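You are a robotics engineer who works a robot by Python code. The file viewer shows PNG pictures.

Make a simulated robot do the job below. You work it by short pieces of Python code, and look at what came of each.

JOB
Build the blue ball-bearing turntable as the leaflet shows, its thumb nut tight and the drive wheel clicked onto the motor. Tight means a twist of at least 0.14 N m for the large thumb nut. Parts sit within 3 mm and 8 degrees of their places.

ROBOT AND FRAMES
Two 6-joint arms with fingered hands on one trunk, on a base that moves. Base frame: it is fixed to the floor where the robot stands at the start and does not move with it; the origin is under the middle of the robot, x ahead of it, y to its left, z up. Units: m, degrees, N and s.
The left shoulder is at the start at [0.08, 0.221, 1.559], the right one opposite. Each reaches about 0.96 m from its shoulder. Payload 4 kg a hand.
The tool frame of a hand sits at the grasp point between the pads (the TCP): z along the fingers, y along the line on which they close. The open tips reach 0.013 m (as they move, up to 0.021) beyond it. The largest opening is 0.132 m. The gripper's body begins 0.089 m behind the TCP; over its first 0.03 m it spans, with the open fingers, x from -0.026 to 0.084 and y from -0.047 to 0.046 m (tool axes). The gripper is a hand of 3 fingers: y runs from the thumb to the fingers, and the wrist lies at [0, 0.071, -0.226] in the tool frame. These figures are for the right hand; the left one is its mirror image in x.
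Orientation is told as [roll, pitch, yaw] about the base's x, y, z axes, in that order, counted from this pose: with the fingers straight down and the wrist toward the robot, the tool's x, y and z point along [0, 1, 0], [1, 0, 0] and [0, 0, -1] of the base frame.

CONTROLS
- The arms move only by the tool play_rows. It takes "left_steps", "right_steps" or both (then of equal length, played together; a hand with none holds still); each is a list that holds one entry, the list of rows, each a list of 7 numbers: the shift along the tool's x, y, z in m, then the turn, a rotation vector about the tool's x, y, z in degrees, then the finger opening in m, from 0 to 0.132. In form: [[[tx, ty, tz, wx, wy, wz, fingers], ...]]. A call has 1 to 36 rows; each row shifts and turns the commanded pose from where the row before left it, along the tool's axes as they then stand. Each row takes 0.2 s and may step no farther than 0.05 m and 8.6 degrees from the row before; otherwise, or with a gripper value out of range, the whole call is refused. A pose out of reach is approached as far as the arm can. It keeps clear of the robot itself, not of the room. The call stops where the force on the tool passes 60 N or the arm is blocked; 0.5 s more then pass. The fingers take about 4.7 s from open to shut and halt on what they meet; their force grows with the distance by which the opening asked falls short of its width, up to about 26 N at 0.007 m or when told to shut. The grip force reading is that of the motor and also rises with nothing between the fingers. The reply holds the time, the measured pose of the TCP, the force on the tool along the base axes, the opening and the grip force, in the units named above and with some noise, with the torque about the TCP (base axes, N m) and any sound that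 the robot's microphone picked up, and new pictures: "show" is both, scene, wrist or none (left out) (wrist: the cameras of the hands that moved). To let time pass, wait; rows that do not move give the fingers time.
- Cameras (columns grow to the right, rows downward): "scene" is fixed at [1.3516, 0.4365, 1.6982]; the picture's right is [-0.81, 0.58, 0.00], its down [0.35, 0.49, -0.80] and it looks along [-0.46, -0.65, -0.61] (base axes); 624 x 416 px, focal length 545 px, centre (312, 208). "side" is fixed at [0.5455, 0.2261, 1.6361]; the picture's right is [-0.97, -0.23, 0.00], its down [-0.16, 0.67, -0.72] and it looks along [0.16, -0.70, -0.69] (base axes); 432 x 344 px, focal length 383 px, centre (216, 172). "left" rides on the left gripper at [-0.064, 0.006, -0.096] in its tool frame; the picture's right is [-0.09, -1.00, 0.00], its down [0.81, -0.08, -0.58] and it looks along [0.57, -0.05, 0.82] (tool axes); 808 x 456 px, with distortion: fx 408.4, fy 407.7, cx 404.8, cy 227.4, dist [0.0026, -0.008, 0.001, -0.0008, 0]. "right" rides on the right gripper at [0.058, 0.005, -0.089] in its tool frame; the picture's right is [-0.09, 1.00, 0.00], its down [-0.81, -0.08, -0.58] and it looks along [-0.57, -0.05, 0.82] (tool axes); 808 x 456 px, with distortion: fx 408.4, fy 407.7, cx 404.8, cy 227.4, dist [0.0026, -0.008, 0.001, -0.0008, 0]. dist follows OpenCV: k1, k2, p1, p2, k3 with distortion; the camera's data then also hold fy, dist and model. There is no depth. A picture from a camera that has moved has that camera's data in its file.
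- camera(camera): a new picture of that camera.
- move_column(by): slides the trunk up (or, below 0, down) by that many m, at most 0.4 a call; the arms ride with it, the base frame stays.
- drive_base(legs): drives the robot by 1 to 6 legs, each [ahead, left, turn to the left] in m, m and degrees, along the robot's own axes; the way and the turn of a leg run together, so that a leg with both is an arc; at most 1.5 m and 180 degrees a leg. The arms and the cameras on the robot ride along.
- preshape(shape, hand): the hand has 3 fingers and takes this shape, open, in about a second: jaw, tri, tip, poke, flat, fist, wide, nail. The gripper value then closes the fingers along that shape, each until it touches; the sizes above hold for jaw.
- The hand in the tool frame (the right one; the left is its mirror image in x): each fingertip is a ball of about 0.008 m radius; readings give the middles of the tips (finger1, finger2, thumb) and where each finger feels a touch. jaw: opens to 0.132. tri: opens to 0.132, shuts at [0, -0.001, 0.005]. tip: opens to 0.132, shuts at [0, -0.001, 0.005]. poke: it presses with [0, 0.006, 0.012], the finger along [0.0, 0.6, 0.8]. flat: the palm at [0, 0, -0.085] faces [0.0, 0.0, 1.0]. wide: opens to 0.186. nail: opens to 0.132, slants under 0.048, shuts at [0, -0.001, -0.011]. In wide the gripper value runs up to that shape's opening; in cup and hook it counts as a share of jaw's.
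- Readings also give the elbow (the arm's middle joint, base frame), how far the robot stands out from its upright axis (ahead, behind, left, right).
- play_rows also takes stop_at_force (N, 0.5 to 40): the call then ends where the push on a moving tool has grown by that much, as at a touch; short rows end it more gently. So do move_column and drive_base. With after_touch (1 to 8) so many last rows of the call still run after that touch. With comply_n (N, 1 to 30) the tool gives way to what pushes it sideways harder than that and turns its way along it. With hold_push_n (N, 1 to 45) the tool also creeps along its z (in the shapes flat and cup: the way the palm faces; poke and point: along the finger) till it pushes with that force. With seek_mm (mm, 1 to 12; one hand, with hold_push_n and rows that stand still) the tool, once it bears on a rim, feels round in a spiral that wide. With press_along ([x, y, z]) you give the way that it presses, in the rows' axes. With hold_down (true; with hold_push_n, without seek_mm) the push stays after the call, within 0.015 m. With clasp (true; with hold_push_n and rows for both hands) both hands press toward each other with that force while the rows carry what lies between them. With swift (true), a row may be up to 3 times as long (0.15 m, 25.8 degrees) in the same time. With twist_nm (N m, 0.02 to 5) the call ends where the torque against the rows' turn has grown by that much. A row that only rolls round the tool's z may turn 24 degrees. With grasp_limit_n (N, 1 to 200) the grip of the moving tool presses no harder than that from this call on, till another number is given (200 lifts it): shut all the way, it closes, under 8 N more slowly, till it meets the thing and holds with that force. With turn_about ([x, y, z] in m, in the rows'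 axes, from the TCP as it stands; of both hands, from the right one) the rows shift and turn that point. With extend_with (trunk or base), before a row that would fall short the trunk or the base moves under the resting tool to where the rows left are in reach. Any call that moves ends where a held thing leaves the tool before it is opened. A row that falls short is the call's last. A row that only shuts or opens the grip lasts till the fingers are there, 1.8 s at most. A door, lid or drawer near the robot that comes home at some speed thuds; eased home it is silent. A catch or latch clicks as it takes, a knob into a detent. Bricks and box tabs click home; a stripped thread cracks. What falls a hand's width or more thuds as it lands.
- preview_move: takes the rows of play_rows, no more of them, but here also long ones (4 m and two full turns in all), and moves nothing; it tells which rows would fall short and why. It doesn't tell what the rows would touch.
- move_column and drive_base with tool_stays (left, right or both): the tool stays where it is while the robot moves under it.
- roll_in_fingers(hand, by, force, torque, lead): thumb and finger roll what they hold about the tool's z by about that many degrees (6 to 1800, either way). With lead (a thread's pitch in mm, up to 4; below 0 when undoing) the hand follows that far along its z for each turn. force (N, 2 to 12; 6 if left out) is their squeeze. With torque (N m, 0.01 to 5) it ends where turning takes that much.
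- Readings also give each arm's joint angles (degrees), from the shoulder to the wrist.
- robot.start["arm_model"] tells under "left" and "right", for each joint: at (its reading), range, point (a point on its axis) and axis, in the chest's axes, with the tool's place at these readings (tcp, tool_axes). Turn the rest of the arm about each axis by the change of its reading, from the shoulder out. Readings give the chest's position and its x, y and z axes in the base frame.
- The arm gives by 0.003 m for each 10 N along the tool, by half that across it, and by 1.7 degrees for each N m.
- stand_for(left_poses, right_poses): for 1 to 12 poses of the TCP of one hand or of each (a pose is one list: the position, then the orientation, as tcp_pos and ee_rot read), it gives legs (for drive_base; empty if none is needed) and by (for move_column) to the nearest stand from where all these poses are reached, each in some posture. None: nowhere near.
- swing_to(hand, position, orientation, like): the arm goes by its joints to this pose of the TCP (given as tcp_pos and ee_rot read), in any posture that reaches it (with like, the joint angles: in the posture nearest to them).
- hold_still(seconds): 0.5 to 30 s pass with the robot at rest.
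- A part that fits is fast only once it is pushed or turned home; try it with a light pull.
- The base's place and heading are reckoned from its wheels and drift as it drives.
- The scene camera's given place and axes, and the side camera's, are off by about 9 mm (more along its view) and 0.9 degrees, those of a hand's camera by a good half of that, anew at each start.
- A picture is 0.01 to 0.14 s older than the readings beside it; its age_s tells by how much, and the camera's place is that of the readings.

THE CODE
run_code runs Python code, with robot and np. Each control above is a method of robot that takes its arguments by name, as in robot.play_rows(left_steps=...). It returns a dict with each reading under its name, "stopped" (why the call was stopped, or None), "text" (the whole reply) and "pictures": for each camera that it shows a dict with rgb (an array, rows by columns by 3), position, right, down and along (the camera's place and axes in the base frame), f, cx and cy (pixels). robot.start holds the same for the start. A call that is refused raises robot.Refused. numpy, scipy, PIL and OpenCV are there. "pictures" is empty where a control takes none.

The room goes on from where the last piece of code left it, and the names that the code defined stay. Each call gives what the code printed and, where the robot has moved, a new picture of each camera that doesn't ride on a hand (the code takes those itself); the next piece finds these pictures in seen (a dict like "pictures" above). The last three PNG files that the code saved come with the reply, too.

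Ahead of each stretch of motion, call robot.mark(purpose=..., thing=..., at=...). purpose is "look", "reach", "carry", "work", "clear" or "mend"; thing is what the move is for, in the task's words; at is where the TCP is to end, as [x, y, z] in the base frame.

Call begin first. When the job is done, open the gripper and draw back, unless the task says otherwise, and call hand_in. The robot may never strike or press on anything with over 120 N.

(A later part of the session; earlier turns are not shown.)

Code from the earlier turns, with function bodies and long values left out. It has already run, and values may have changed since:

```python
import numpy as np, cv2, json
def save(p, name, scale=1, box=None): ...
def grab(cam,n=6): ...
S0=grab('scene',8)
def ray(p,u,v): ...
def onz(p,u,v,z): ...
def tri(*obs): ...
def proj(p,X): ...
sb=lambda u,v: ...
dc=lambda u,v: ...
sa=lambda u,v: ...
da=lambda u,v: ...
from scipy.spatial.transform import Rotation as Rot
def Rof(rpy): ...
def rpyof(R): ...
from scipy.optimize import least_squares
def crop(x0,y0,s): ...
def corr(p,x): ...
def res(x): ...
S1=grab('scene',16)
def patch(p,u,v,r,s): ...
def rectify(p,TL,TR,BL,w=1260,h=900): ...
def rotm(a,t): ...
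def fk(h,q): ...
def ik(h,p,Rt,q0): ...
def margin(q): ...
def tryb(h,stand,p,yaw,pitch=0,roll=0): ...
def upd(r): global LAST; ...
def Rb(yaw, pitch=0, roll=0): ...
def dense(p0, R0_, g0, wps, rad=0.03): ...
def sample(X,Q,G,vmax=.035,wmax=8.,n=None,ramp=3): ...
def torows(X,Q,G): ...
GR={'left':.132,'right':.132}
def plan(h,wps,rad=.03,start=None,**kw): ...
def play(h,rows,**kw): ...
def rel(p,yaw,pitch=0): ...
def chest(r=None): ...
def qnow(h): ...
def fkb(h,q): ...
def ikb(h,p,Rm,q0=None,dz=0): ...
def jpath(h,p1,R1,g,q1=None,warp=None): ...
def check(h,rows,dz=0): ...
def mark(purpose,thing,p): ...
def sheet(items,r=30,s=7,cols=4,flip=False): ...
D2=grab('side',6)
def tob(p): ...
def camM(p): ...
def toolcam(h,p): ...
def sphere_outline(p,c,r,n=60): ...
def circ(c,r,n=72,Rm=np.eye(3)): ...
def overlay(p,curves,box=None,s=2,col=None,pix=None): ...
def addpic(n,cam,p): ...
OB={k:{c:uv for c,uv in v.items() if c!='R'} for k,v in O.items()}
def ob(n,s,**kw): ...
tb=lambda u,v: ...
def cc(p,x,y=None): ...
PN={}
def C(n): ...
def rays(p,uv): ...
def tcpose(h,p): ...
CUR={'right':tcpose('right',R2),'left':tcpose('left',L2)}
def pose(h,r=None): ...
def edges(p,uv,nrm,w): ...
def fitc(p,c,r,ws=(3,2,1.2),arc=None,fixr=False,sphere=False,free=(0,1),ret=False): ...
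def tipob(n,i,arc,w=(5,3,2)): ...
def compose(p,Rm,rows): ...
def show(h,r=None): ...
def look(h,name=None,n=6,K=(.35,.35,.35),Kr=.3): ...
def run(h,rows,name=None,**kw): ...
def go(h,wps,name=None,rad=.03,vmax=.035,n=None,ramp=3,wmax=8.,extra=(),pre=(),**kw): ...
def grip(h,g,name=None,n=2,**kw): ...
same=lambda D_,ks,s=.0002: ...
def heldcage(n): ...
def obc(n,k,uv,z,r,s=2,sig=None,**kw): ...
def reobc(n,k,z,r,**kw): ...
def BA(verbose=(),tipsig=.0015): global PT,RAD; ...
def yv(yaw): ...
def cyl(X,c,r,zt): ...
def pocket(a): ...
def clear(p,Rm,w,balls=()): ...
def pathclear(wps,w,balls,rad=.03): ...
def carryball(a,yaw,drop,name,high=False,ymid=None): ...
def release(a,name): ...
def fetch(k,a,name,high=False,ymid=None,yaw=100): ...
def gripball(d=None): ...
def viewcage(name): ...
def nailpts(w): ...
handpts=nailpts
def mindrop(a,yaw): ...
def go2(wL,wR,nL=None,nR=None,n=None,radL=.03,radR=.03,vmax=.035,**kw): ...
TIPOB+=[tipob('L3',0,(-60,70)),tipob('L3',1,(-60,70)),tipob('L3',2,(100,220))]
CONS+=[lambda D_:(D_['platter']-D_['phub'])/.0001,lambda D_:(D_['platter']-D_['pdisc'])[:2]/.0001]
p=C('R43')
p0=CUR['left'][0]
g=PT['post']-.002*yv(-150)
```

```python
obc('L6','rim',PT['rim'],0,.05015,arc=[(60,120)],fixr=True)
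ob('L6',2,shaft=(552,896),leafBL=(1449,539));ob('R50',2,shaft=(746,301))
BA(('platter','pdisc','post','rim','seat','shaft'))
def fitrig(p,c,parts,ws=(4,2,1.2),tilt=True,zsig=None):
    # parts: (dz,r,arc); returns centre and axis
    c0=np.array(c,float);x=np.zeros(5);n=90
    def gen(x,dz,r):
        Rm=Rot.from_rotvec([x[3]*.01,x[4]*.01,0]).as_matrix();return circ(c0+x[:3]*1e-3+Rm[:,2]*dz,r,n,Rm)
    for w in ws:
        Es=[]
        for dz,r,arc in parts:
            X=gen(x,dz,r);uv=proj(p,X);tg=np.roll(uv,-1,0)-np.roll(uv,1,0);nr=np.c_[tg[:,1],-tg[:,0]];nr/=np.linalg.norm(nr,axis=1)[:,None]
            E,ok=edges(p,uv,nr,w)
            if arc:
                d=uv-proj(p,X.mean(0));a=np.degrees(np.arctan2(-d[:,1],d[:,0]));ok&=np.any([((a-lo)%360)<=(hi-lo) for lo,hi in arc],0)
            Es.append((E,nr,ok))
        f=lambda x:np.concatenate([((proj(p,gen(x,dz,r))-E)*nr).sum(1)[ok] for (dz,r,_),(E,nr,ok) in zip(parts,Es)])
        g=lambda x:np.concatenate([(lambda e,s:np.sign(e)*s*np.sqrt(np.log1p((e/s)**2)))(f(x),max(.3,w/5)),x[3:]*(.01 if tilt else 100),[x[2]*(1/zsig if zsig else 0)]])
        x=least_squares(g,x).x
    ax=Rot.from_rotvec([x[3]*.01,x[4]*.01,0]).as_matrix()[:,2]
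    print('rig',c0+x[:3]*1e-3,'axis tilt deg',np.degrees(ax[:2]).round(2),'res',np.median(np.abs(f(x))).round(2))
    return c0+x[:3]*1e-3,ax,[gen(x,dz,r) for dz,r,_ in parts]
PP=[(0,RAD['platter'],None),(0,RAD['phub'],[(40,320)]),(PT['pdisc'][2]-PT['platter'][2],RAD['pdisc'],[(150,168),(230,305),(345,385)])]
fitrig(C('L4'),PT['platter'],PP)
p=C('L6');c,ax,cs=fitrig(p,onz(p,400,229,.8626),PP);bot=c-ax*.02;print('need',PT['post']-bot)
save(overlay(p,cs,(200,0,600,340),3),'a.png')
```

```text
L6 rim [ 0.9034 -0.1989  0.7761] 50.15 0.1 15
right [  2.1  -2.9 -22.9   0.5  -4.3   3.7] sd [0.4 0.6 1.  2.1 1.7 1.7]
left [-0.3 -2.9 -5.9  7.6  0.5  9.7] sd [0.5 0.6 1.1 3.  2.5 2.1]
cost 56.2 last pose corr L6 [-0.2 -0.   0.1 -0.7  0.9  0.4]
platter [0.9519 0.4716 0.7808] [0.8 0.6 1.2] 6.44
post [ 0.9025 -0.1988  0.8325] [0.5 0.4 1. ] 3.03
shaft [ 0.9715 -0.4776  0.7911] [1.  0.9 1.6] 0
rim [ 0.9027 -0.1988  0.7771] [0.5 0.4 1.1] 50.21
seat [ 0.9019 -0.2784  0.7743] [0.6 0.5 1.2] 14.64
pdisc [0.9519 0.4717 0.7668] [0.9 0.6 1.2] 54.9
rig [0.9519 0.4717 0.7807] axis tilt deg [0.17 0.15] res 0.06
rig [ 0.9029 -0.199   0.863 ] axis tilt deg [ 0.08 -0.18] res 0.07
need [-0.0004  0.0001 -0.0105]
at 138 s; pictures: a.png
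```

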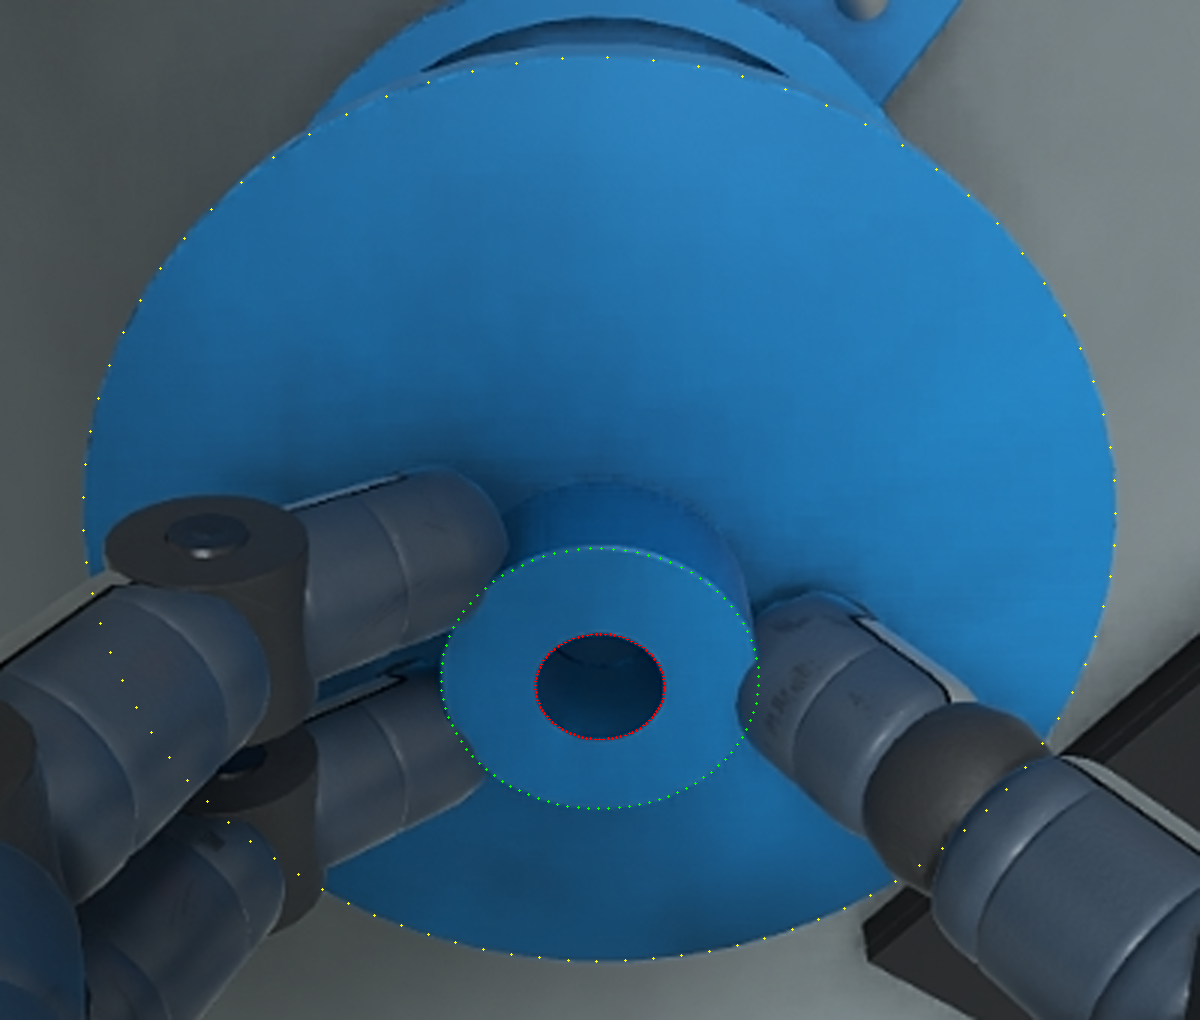

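```python
p0=CUR['left'][0];x,y=p0[0]-.0004,p0[1]+.0001
go('left',[((x,y,.858),None,0),((x,y,.807),None,0)],'L7',vmax=.004,ramp=2,rad=.002,stop_at_force=4)
p=C('L7');save(overlay(p,[circ(PT['post'],.003,20),circ(PT['rim'],.0501)],(200,0,600,340),3),'a.png')
```

```text
left t 140.3 stop: stopped in row 9 (left hand): the force on the tool changed by as much as was asked; the commanded pose now lies on the row's line, as far along as the tool got | p [ 0.906  -0.1977  0.8428] rpy [   0.1   -0.2 -149.8] F [ 0.2 -0.5 -0.8] T [-0.01  0.02 -0.02] w 0.0247 gf 12.3 q [-68.  18.  71. -40. -94. -84.] zc 1.4544
   tips [[-0.0122, 0.0195, 0.0046], [0.0124, 0.0202, 0.0048], [-0.0001, -0.0196, 0.0042]] {'left_touch': [[-0.0078, 0.0147, 0.0049], [0.0096, 0.0155, 0.0052], [-0.0013, -0.0136, 0.0041]], "left joints allow a turn about the tool's z of": [80.0, 0.0]}
   est [ 0.9063 -0.1973  0.8425] [   0.     -0.06 -149.9 ] meas-pred mm [ 2.   0.5 35.5]
at 140 s; pictures: scene, side, a.png
```

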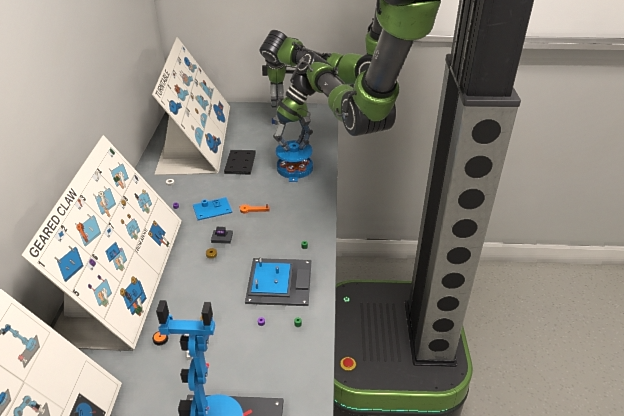

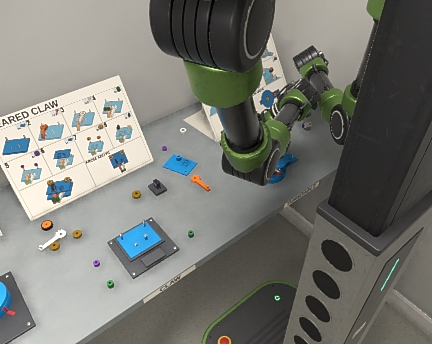

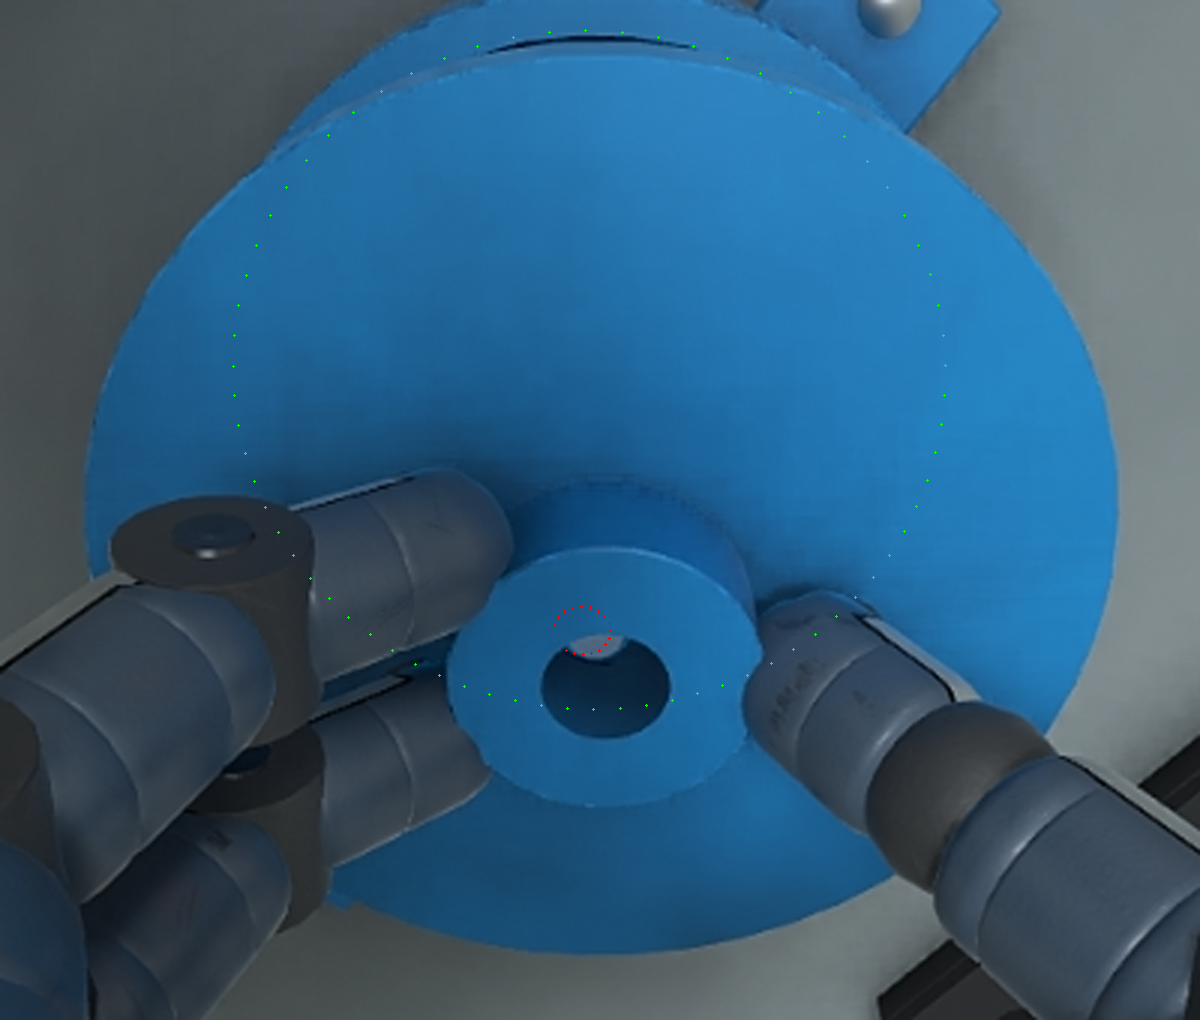

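```python
p=C('L7')
def locate(n,parts,ws=(6,3,1.5),zs=1.,pts=()):
    # shift of camera that best fits known circles
    P_=C(n);x=np.zeros(3);N=120
    def cam(x): q=dict(P_);q['position']=P_['position']+x*1e-3;return q
    for w in ws:
        Es=[];q=cam(x)
        for c,r,arc in parts:
            uv=proj(q,circ(c,r,N));tg=np.roll(uv,-1,0)-np.roll(uv,1,0);nr=np.c_[tg[:,1],-tg[:,0]];nr/=np.linalg.norm(nr,axis=1)[:,None]
            E,ok=edges(q,uv,nr,w)
            if arc:
                d=uv-proj(q,c);a=np.degrees(np.arctan2(-d[:,1],d[:,0]));ok&=np.any([((a-lo)%360)<=(hi-lo) for lo,hi in arc],0)
            Es.append((E,nr,ok))
        fs=lambda x:[((proj(cam(x),circ(c,r,N))-E)*nr).sum(1)[ok] for (c,r,_),(E,nr,ok) in zip(parts,Es)]
        x=least_squares(lambda x:np.concatenate(fs(x)+[[x[2]*zs]]),x,loss='soft_l1',f_scale=.4).x
    print('camera shift mm',x.round(2),[np.median(np.abs(e)).round(2) for e in fs(x)]);return cam(x),x*1e-3
q,dx=locate('L7',[(PT['post'],.00303,[(215,340)]),(PT['rim'],.0502,[(75,105)]),(PT['rim'],.0562,[(45,60),(120,140)])])
c,ax,cs=fitrig(q,onz(q,401,228.5,.841),PP);print('need',PT['post']-(c-ax*.02))
save(overlay(q,cs+[circ(PT['post'],.003,20),circ(PT['rim'],.0502),circ(PT['rim'],.0562),PT['bscrew'],PT['tabD']],(200,0,600,340),3),'a.png')
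```

```text
camera shift mm [-1.95  0.39  1.36] [np.float64(0.03), np.float64(0.27), np.float64(0.24)]
rig [ 0.9033 -0.198   0.8426] axis tilt deg [ 1.13 -0.53] res 0.07
need [-0.0004 -0.001   0.0098]
at 140 s; pictures: a.png
```

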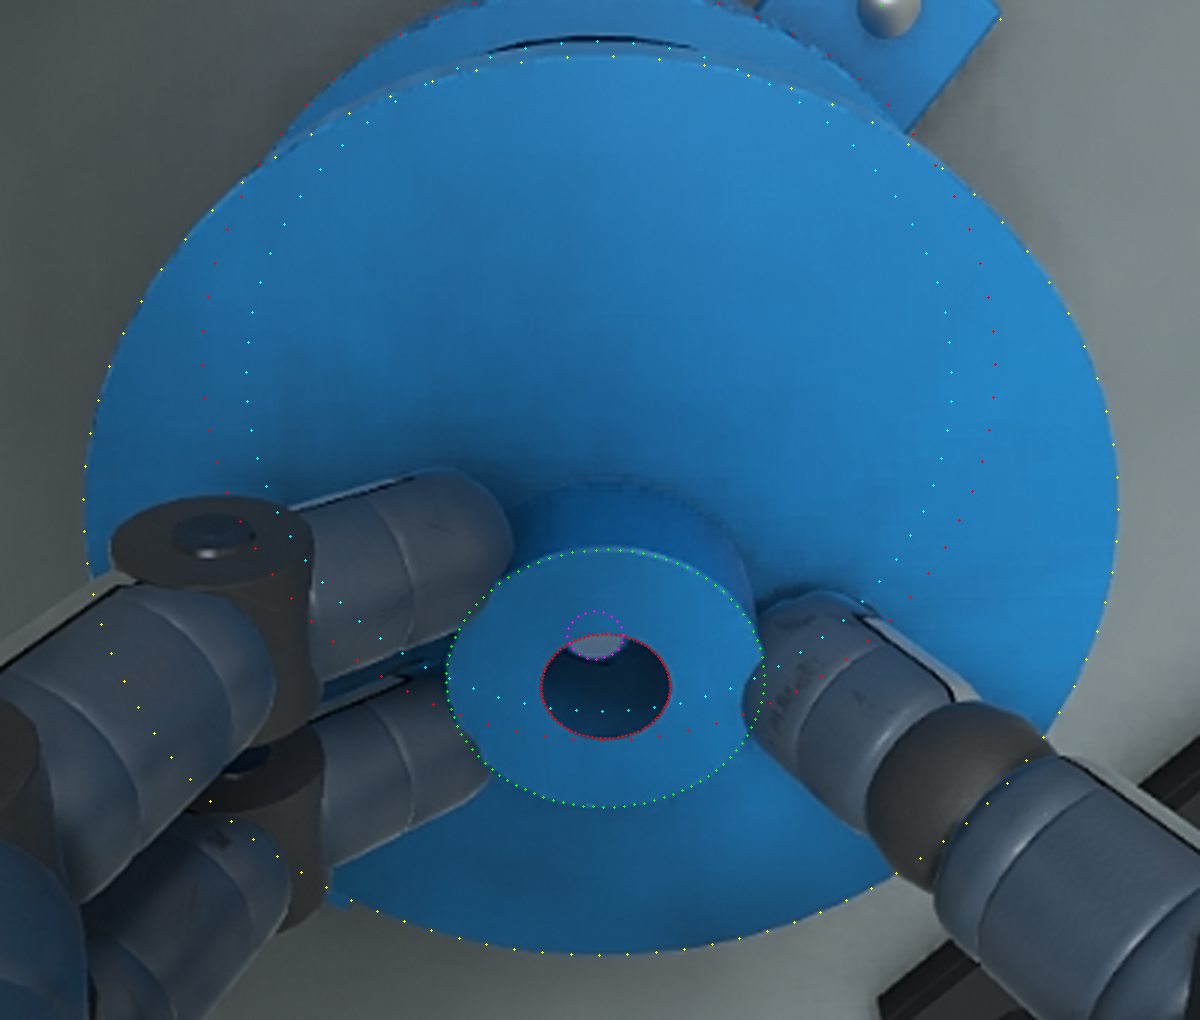

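```python
CUR['left']=(CUR['left'][0]+dx,CUR['left'][1])
p0,R0_=CUR['left'];R1_=Rot.from_rotvec(np.cross(ax,[0,0,1])*.9).as_matrix()@R0_;x,y=p0[0]-.0009,p0[1]-.0007
go('left',[((x,y,p0[2]),R1_,0),((x,y,.807),None,0)],'L8',vmax=.003,wmax=1.5,ramp=2,rad=.0003,stop_at_force=4)
p=C('L8');save(overlay(p,[circ(PT['post'],.003,20),circ(PT['rim'],.0501)],(200,0,600,340),3),'a.png')
```

```text
left 16 margins [21, 21, 22, 22, 22, 23, 23, 24, 24, 24, 25, 25, 26, 26, 26, 26] end [ 0.9034 -0.1976  0.807 ] [   0.9    0.6 -149.9] [-68.  19.  64. -40. -89. -79.]
Traceback (most recent call last):
  File "code72", line 4, in <module>
    go('left',[((x,y,p0[2]),R1_,0),((x,y,.807),None,0)],'L8',vmax=.003,wmax=1.5,ramp=2,rad=.0003,stop_at_force=4)
    ~~^^^^^^^^^^^^^^^^^^^^^^^^^^^^^^^^^^^^^^^^^^^^^^^^^^^^^^^^^^^^^^^^^^^^^^^^^^^^^^^^^^^^^^^^^^^^^^^^^^^^^^^^^^^
  File "code21", line 34, in go
    check(h,rows);raise Exception(t)
                  ^^^^^^^^^^^^^^^^^^
Exception: left hand would fall short: row 5 (row 5: the arm would meet the other arm; short by 0.003 m and 0.0 degrees; another posture of the arm reaches the last pose; with extend_with the robot looks for a place from which the rows are in reach)
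left fingertips at the last pose, as now bent (base frame): [[0.569, -0.703, 0.799], [0.566, -0.726, 0.8], [0.607, -0.72, 0.801]]
at 140 s; pictures: scene, side
```

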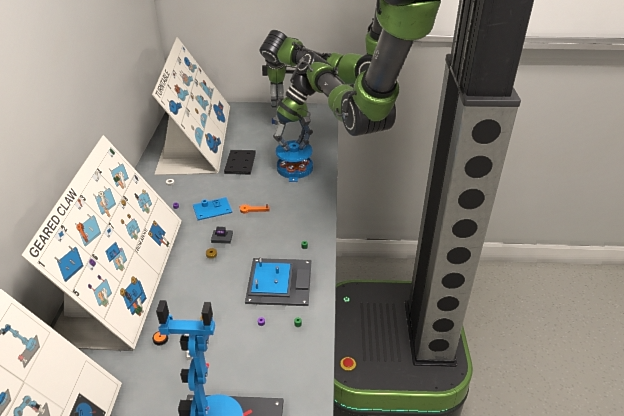

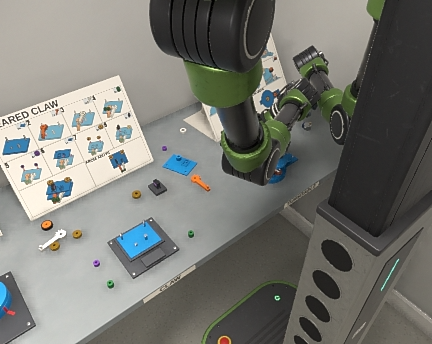

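```python
mark('clear','platter',(.96,-.505,.84))
go('right',[((.96,-.505,.84),Rb(88),.03)],'R51',vmax=.02,ramp=2)
look('left','L8',K=(0,0,0))
q,dx=locate('L8',[(PT['post'],.00303,[(215,340)]),(PT['rim'],.0502,[(75,105)]),(PT['rim'],.0562,[(45,60),(120,140)])])
c,ax,cs=fitrig(q,onz(q,401,228.5,.8425),PP);d=PT['post']-c;print('need',d)
CUR['left']=(CUR['left'][0]+dx,CUR['left'][1])
p0,R0_=CUR['left'];R1_=Rot.from_rotvec(np.cross(ax,[0,0,1])*.9).as_matrix()@R0_;x,y=p0[0]+d[0],p0[1]+d[1]
assert np.abs(d[:2]).max()<.002
mark('carry','platter',(x,y,.812))
go('left',[((x,y,p0[2]),R1_,0),((x,y,.807),None,0)],'L9',vmax=.003,wmax=1.5,ramp=2,rad=.0003,stop_at_force=4)
p=C('L9');save(overlay(p,[circ(PT['post'],.003,20),circ(PT['rim'],.0501)],(200,0,600,340),3),'a.png')
```

```text
right t 142.3 stop: None | p [ 0.9601 -0.5083  0.8381] rpy [-0.1  0.  88. ] F [-0.1  0.   0.6] T [-0.02  0.01  0.01] w 0.0287 gf 0.0 q [  36.   -1.   95.  -34.  -73. -120.] zc 1.4544
   tips [[0.0126, 0.0234, -0.0101], [-0.0116, 0.0235, -0.0108], [0.0007, -0.0241, -0.0116]] {'left_touch': [[-0.0081, 0.0147, 0.0054], [0.0092, 0.0145, 0.0045], [-0.0008, -0.0141, 0.0043]], "right joints allow a turn about the tool's z of": [70.0, -40.0]}
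   est [ 0.9604 -0.5057  0.8395] [-0.03 -0.02 88.  ] meas-pred mm [ 1.  -2.  -1.6]
   est [ 0.9043 -0.1969  0.8438] [  -0.01   -0.06 -149.86] meas-pred mm [ 1.9  0.2 -1.3]
camera shift mm [0.32 0.43 0.53] [np.float64(0.03), np.float64(0.2), np.float64(0.27)]
rig [ 0.9037 -0.1975  0.8431] axis tilt deg [ 1.03 -0.39] res 0.09
need [-0.0012 -0.0013 -0.0107]
left t 145.8 stop: stopped in row 15 (left hand): the force on the tool changed by as much as was asked; the commanded pose now lies on the row's line, as far along as the tool got | p [ 0.9042 -0.1982  0.8119] rpy [   0.6    0.6 -149.9] F [-0.8  0.7 -0.4] T [ 0.01 -0.    0.01] w 0.0247 gf 11.9 q [-68.  19.  66. -40. -90. -80.] zc 1.4543
   tips [[-0.0122, 0.0195, 0.0046], [0.0124, 0.0202, 0.0048], [-0.0001, -0.0196, 0.0042]] {'left_touch': [[-0.0083, 0.0146, 0.0048], [0.0091, 0.0147, 0.0051], [-0.0007, -0.0145, 0.004]], "left joints allow a turn about the tool's z of": [80.0, -260.0]}
   est [ 0.9037 -0.1977  0.8121] [   0.73    0.58 -149.86] meas-pred mm [0.8 0.1 5.1]
at 146 s; pictures: scene, side, a.png
```

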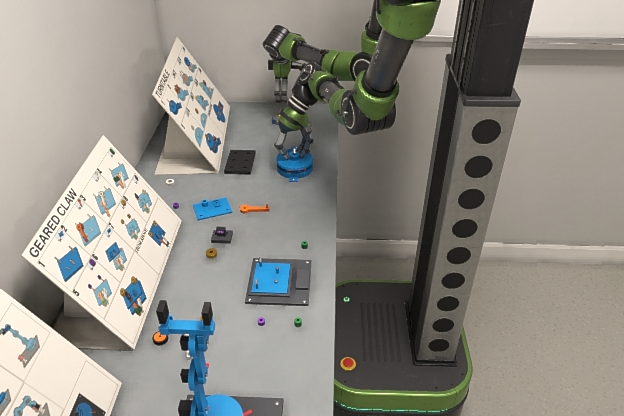

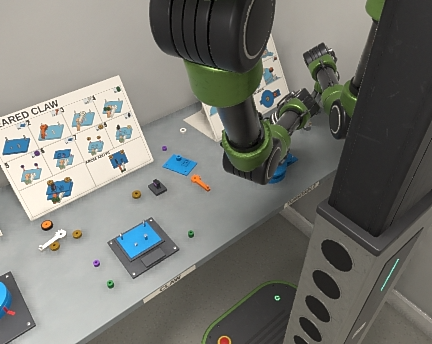

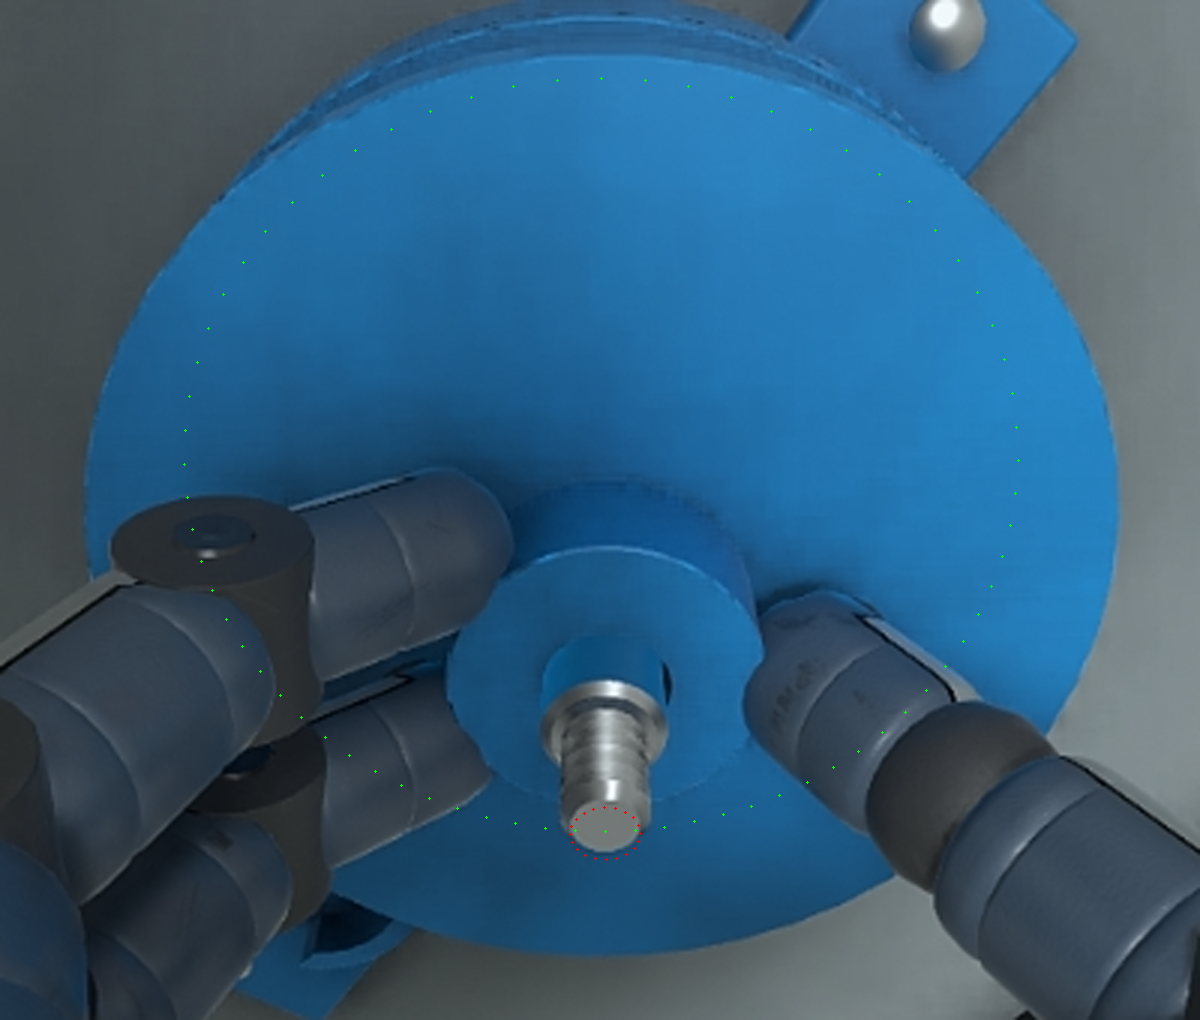

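```python
OB['clTR']={'S':(103,135),'D':(117.5,75.5)};OB['clBR']={'S':(181,221),'D':(152.7,160.7)}
for k in('clTR','clBR'):PT[k],e=tri((C('S'),*OB[k]['S']),(C('D'),*OB[k]['D']));print(k,PT[k],e)
print(PT['leafBL'],PT['leafTL'],PT['washer'],PT['purple2'])
for uv in((105,415),(215,418),(75,462)):print(onz(C('S'),*sa(*uv),.762))
print(onz(C('D'),*da(28,800),.762),'wall',onz(C('R1'),520,388,.761))
save(S1,'a.png',8,(140,30,240,215))
S3=grab('scene',6);save(S0,'b.png',6,(360,70,510,235));save(D2,'c.png',8,(0,60,110,230))
```

```text
clTR [1.3395 0.0716 1.0245] [0.0012561914351561572, 0.0012561914351560803]
clBR [1.1902 0.0713 0.7631] [0.0003445713291616598, 0.0003445713291618805]
[ 1.1323 -0.1625  0.7624] [ 1.2824 -0.1516  1.0259] [ 1.2646 -0.1076  0.7659] [1.2208 0.0054 0.768 ]
[ 1.3129 -0.2369  0.762 ]
[ 1.197  -0.2359  0.762 ]
[ 1.3214 -0.1501  0.762 ]
[ 1.3196 -0.1485  0.762 ] wall [ 1.392  -0.0118  0.761 ]
at 146 s; pictures: a.png, b.png, c.png
```

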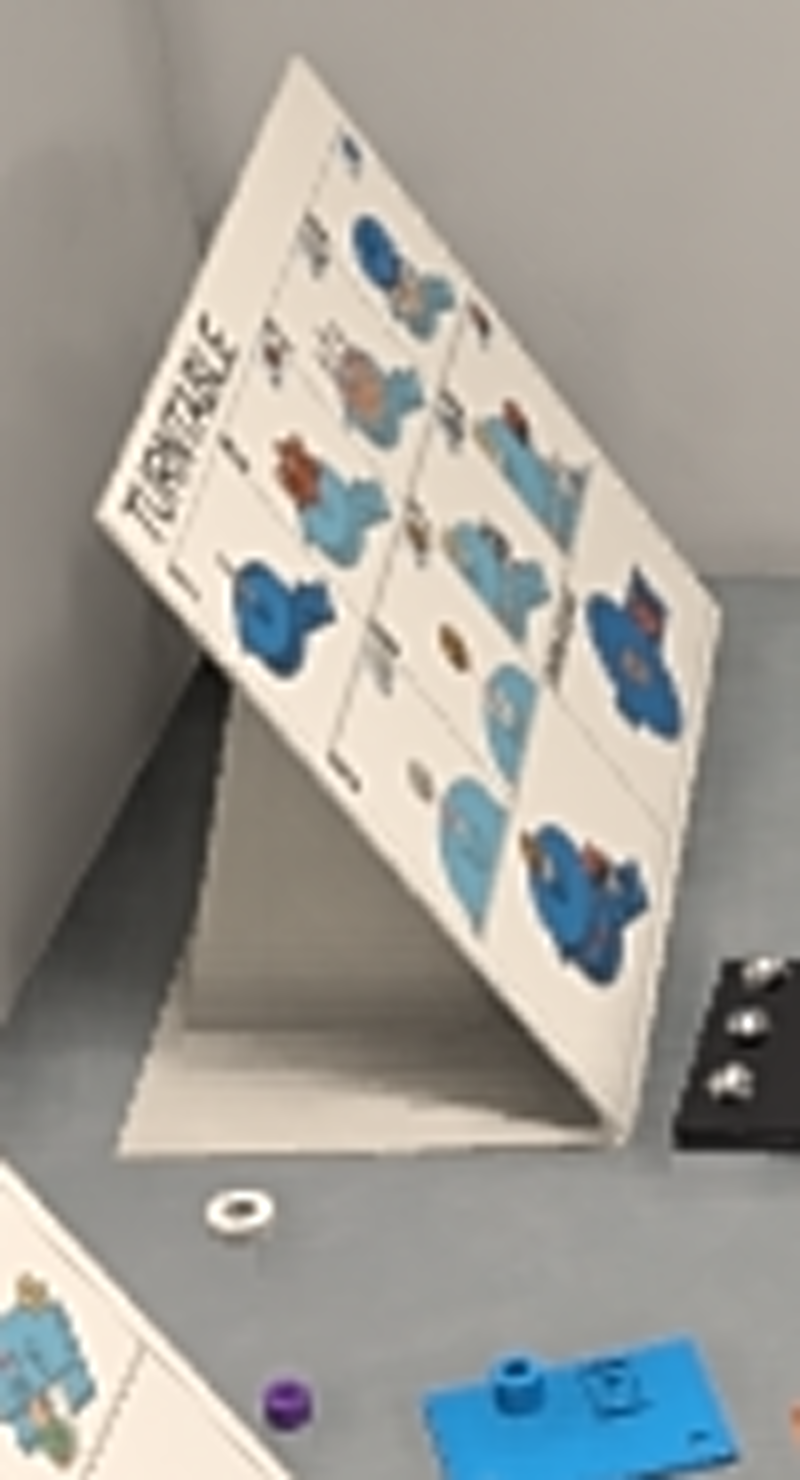

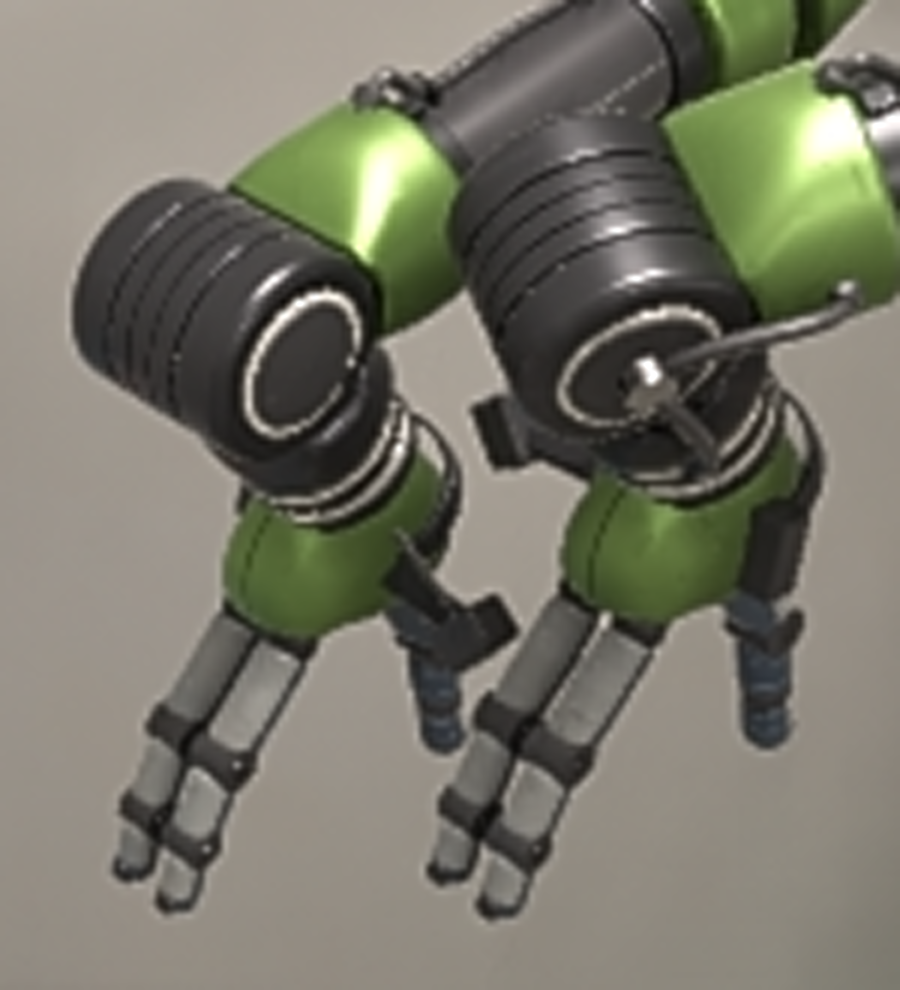

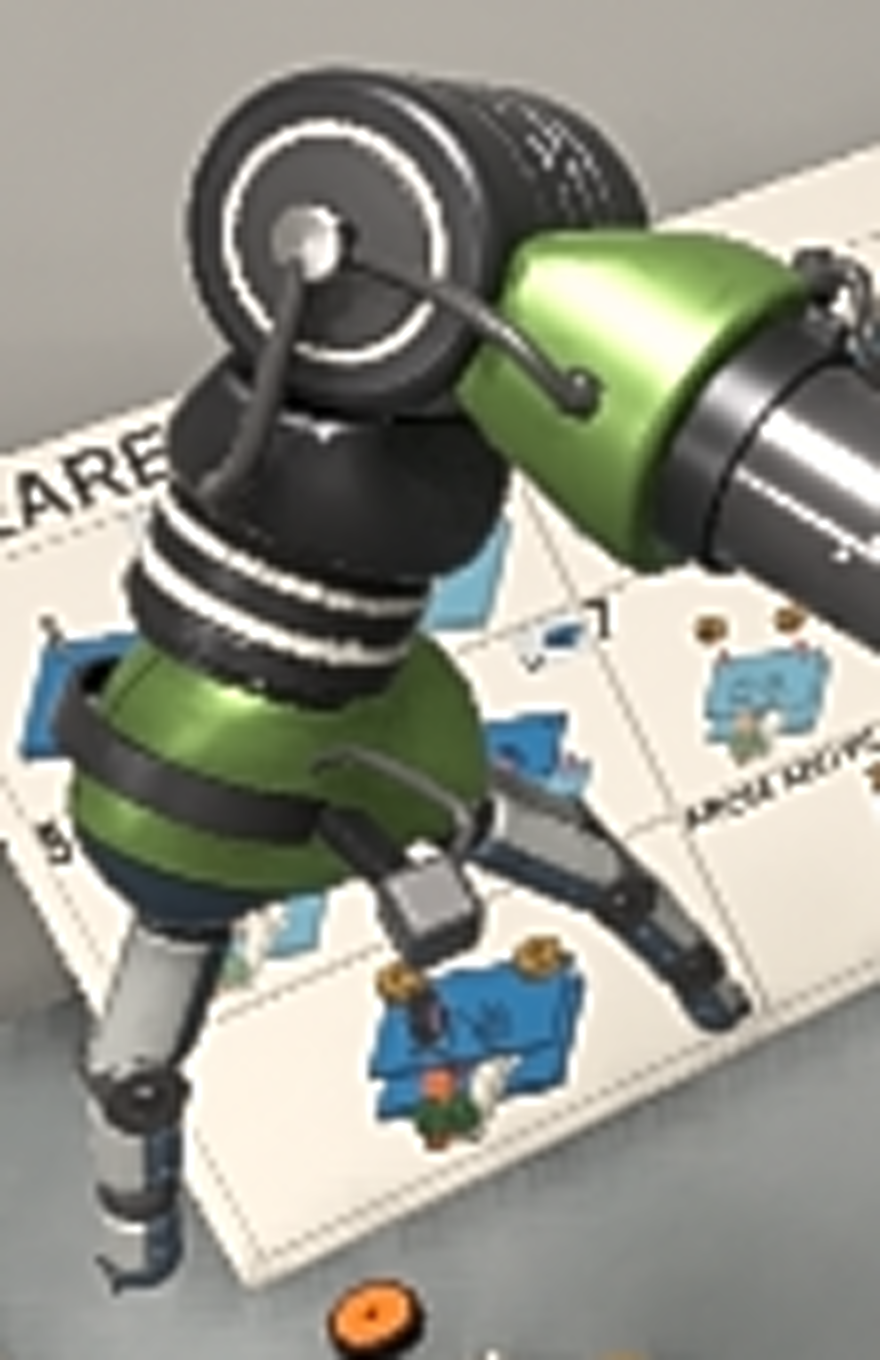

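```python
LEAF=[(PT['leafBL'],PT['leafBR']-PT['leafBL'],PT['leafTL']-PT['leafBL']),(PT['clBR'],PT['clBL']-PT['clBR'],PT['clTR']-PT['clBR'])]
BODY=np.array([[0,0,-.125,.053],[.08,.007,-.115,.022],[.055,.005,-.12,.015],[0,.071,-.226,.07],[0,.045,-.195,.045],[0,.018,-.162,.04],[0,-.045,-.08,.016],[.012,.042,-.08,.016],[-.012,.042,-.08,.016]])
def leafclear(h,p,Rm,w,q=None,dz=0):
    H=np.vstack([handpts(w),BODY]).copy()
    if h=='left':H[:,0]*=-1
    X=p+H[:,:3]@Rm.T;r=H[:,3]
    if q is not None:
        pts=fkb(h,q)[2]+[0,0,dz];F=np.linspace(pts[2],pts[4],12);X=np.vstack([X,F]);r=np.r_[r,[.05]*12]
    out=[]
    for o,a,b in LEAF:
        s=np.clip((X-o)@a/(a@a),0,1);t=np.clip((X-o)@b/(b@b),0,1);d=np.linalg.norm(X-o-np.outer(s,a)-np.outer(t,b),axis=1)-r;out.append(d.min())
    return np.array(out)
def leafpath(h,wps,rad=.03,start=None,dz=0):
    X,Q,G=dense(*(start or CUR[h]),GR[h],wps,rad);q=qnow(h);ds=[];mg=[]
    for i in range(0,len(X),40):
        q,e=ikb(h,X[i],Q[i].as_matrix(),q,dz);mg.append(round(margin(q)) if e<1e-3 else -99);ds.append(leafclear(h,X[i],Q[i].as_matrix(),max(G[i],.02),q,dz))
    print(h,'leaf clearance',np.min(ds,0),'end',ds[-1],'min margin',min(mg),'q',q.round(0))
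wv=PT['washer']
for yaw in(95,100,105,110):
  for dz in(-.10,-.12,-.14):
    q,e=ikb('right',[wv[0],wv[1],.757],Rb(yaw),[-16,40,40,-40,-80,-80],dz);print(yaw,dz,q.round(0),round(e,3),[leafclear('right',np.array([wv[0],wv[1],z]),Rb(yaw),.034,q,dz) for z in(.76,.775)])
```

```text
95 -0.1 [-16.  57.   6. -40. -76. -64.] 0.016 [array([0.02  , 0.0499]), array([0.0143, 0.0533])]
95 -0.12 [-16.  54.  14. -40. -81. -67.] 0.005 [array([0.02  , 0.0499]), array([0.0143, 0.0533])]
95 -0.14 [-16.  49.  28. -39. -87. -73.] 0.0 [array([0.02  , 0.0499]), array([0.0143, 0.0533])]
100 -0.1 [-16.  57.   6. -41. -73. -67.] 0.011 [array([0.02 , 0.053]), array([0.0143, 0.0566])]
100 -0.12 [-16.  50.  22. -40. -80. -73.] 0.0 [array([0.02 , 0.053]), array([0.0143, 0.0566])]
100 -0.14 [-16.  46.  33. -40. -86. -78.] 0.0 [array([0.02 , 0.053]), array([0.0143, 0.0566])]
105 -0.1 [-16.  59.   0. -44. -68. -68.] 0.002 [array([0.0157, 0.0566]), array([0.0143, 0.0604])]
105 -0.12 [-16.  46.  29. -41. -80. -79.] 0.0 [array([0.0157, 0.0566]), array([0.0143, 0.0604])]
105 -0.14 [-16.  44.  37. -40. -85. -83.] 0.0 [array([0.0157, 0.0566]), array([0.0143, 0.0604])]
110 -0.1 [-16.  48.  23. -42. -73. -80.] 0.0 [array([0.0087, 0.0608]), array([0.011 , 0.0648])]
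110 -0.12 [-16.  44.  34. -41. -79. -85.] 0.0 [array([0.0087, 0.0608]), array([0.011 , 0.0648])]
110 -0.14 [-16.  42.  41. -40. -83. -88.] 0.0 [array([0.0087, 0.0608]), array([0.011 , 0.0648])]
at 146 s; pictures: none, as the robot has not moved
```

```python
p0=CUR['left'][0]
mark('clear','platter',(p0[0],p0[1],.88))
grip('left',.044,'L10',n=1)
nA=PT['nutA']
wL=[((p0[0],p0[1],.875),Rb(-150),.044),((.97,.06,.94),Rb(-125),.044),((nA[0]-.01,nA[1]+.02,.97),Rb(-105),.044)]
wR=[((.96,-.50,.89),Rb(92),.03),((.99,-.36,.94),Rb(100),.032),((1.06,-.07,.95),Rb(112),.034),((1.245,-.06,.95),Rb(104),.034)]
leafpath('right',wR,.08);leafpath('left',wL,.02)
mark('reach','white spacer',(wv[0],wv[1],.76))
go2(wL,wR,'L11','R52',radL=.02,radR=.08,vmax=.04)
save(overlay(C('L11'),[circ(PT['nutA'],.014,20)]),'a.png');save(overlay(C('R52'),[circ(PT['washer'],.011,20)]),'b.png')
```

```text
left t 147.5 stop: None | p [ 0.9047 -0.1977  0.8129] rpy [   0.6    0.5 -149.9] F [ 0.  -0.5  2.9] T [-0.03  0.09 -0.02] w 0.0457 gf 0.0 q [-68.  19.  66. -40. -90. -80.] zc 1.4545
   tips [[-0.0122, 0.0333, 0.0053], [0.0124, 0.0299, 0.0051], [-0.0003, -0.0304, 0.0039]] {'left_mean force': [0.06, -0.01, 0.45], 'left_touch': [[-0.0144, 0.0343, 0.015], None, None], 'right_mean force': [-0.13, -0.17, -0.09], "left joints allow a turn about the tool's z of": [80.0, -260.0]}
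   est [ 0.904  -0.1978  0.8122] [   0.71    0.55 -149.86] meas-pred mm [ 0.9 -0.2  0.4]
right leaf clearance [0.0252 0.09  ] end [0.0252 0.09  ] min margin 7 q [-21.  41.  52. -40. -97. -86.]
left leaf clearance [0.189 0.194] end [0.3429 0.194 ] min margin 7 q [ -11.    7.  107.  -42. -106. -110.]
left t 153.2 stop: None | p [1.0761 0.2185 0.9693] rpy [   0.1    0.3 -105.1] F [-0.7 -0.1  0.8] T [ 0.01 -0.01 -0.02] w 0.0436 gf 0.1 q [ -11.    7.  108.  -42. -106. -110.] zc 1.4532
   tips [[-0.0115, 0.0299, 0.0052], [0.0124, 0.0299, 0.0051], [-0.0003, -0.0304, 0.0039]] {"left joints allow a turn about the tool's z of": [60.0, -10.0], "right joints allow a turn about the tool's z of": [50.0, -80.0]}
   est [1.0751 0.218  0.9698] [   0.03    0.08 -105.03] meas-pred mm [ 1.7  1.2 -0.6]
right t 153.2 stop: None | p [ 1.2445 -0.0618  0.9489] rpy [ -0.1   0.  103.8] F [ 0.7 -0.2  0.7] T [-0.02 -0.01 -0.01] w 0.0323 gf 0.2 q [-21.  39.  55. -40. -98. -87.] zc 1.4532
   tips [[0.0123, 0.0251, -0.0105], [-0.0122, 0.0251, -0.0113], [-0.0008, -0.0258, -0.0105]] {"left joints allow a turn about the tool's z of": [60.0, -10.0], "right joints allow a turn about the tool's z of": [50.0, -80.0]}
   est [ 1.245  -0.0605  0.9497] [ -0.04  -0.01 103.98] meas-pred mm [-0.  -1.4 -0.9]
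at 153 s; pictures: scene, side, a.png, b.png
```

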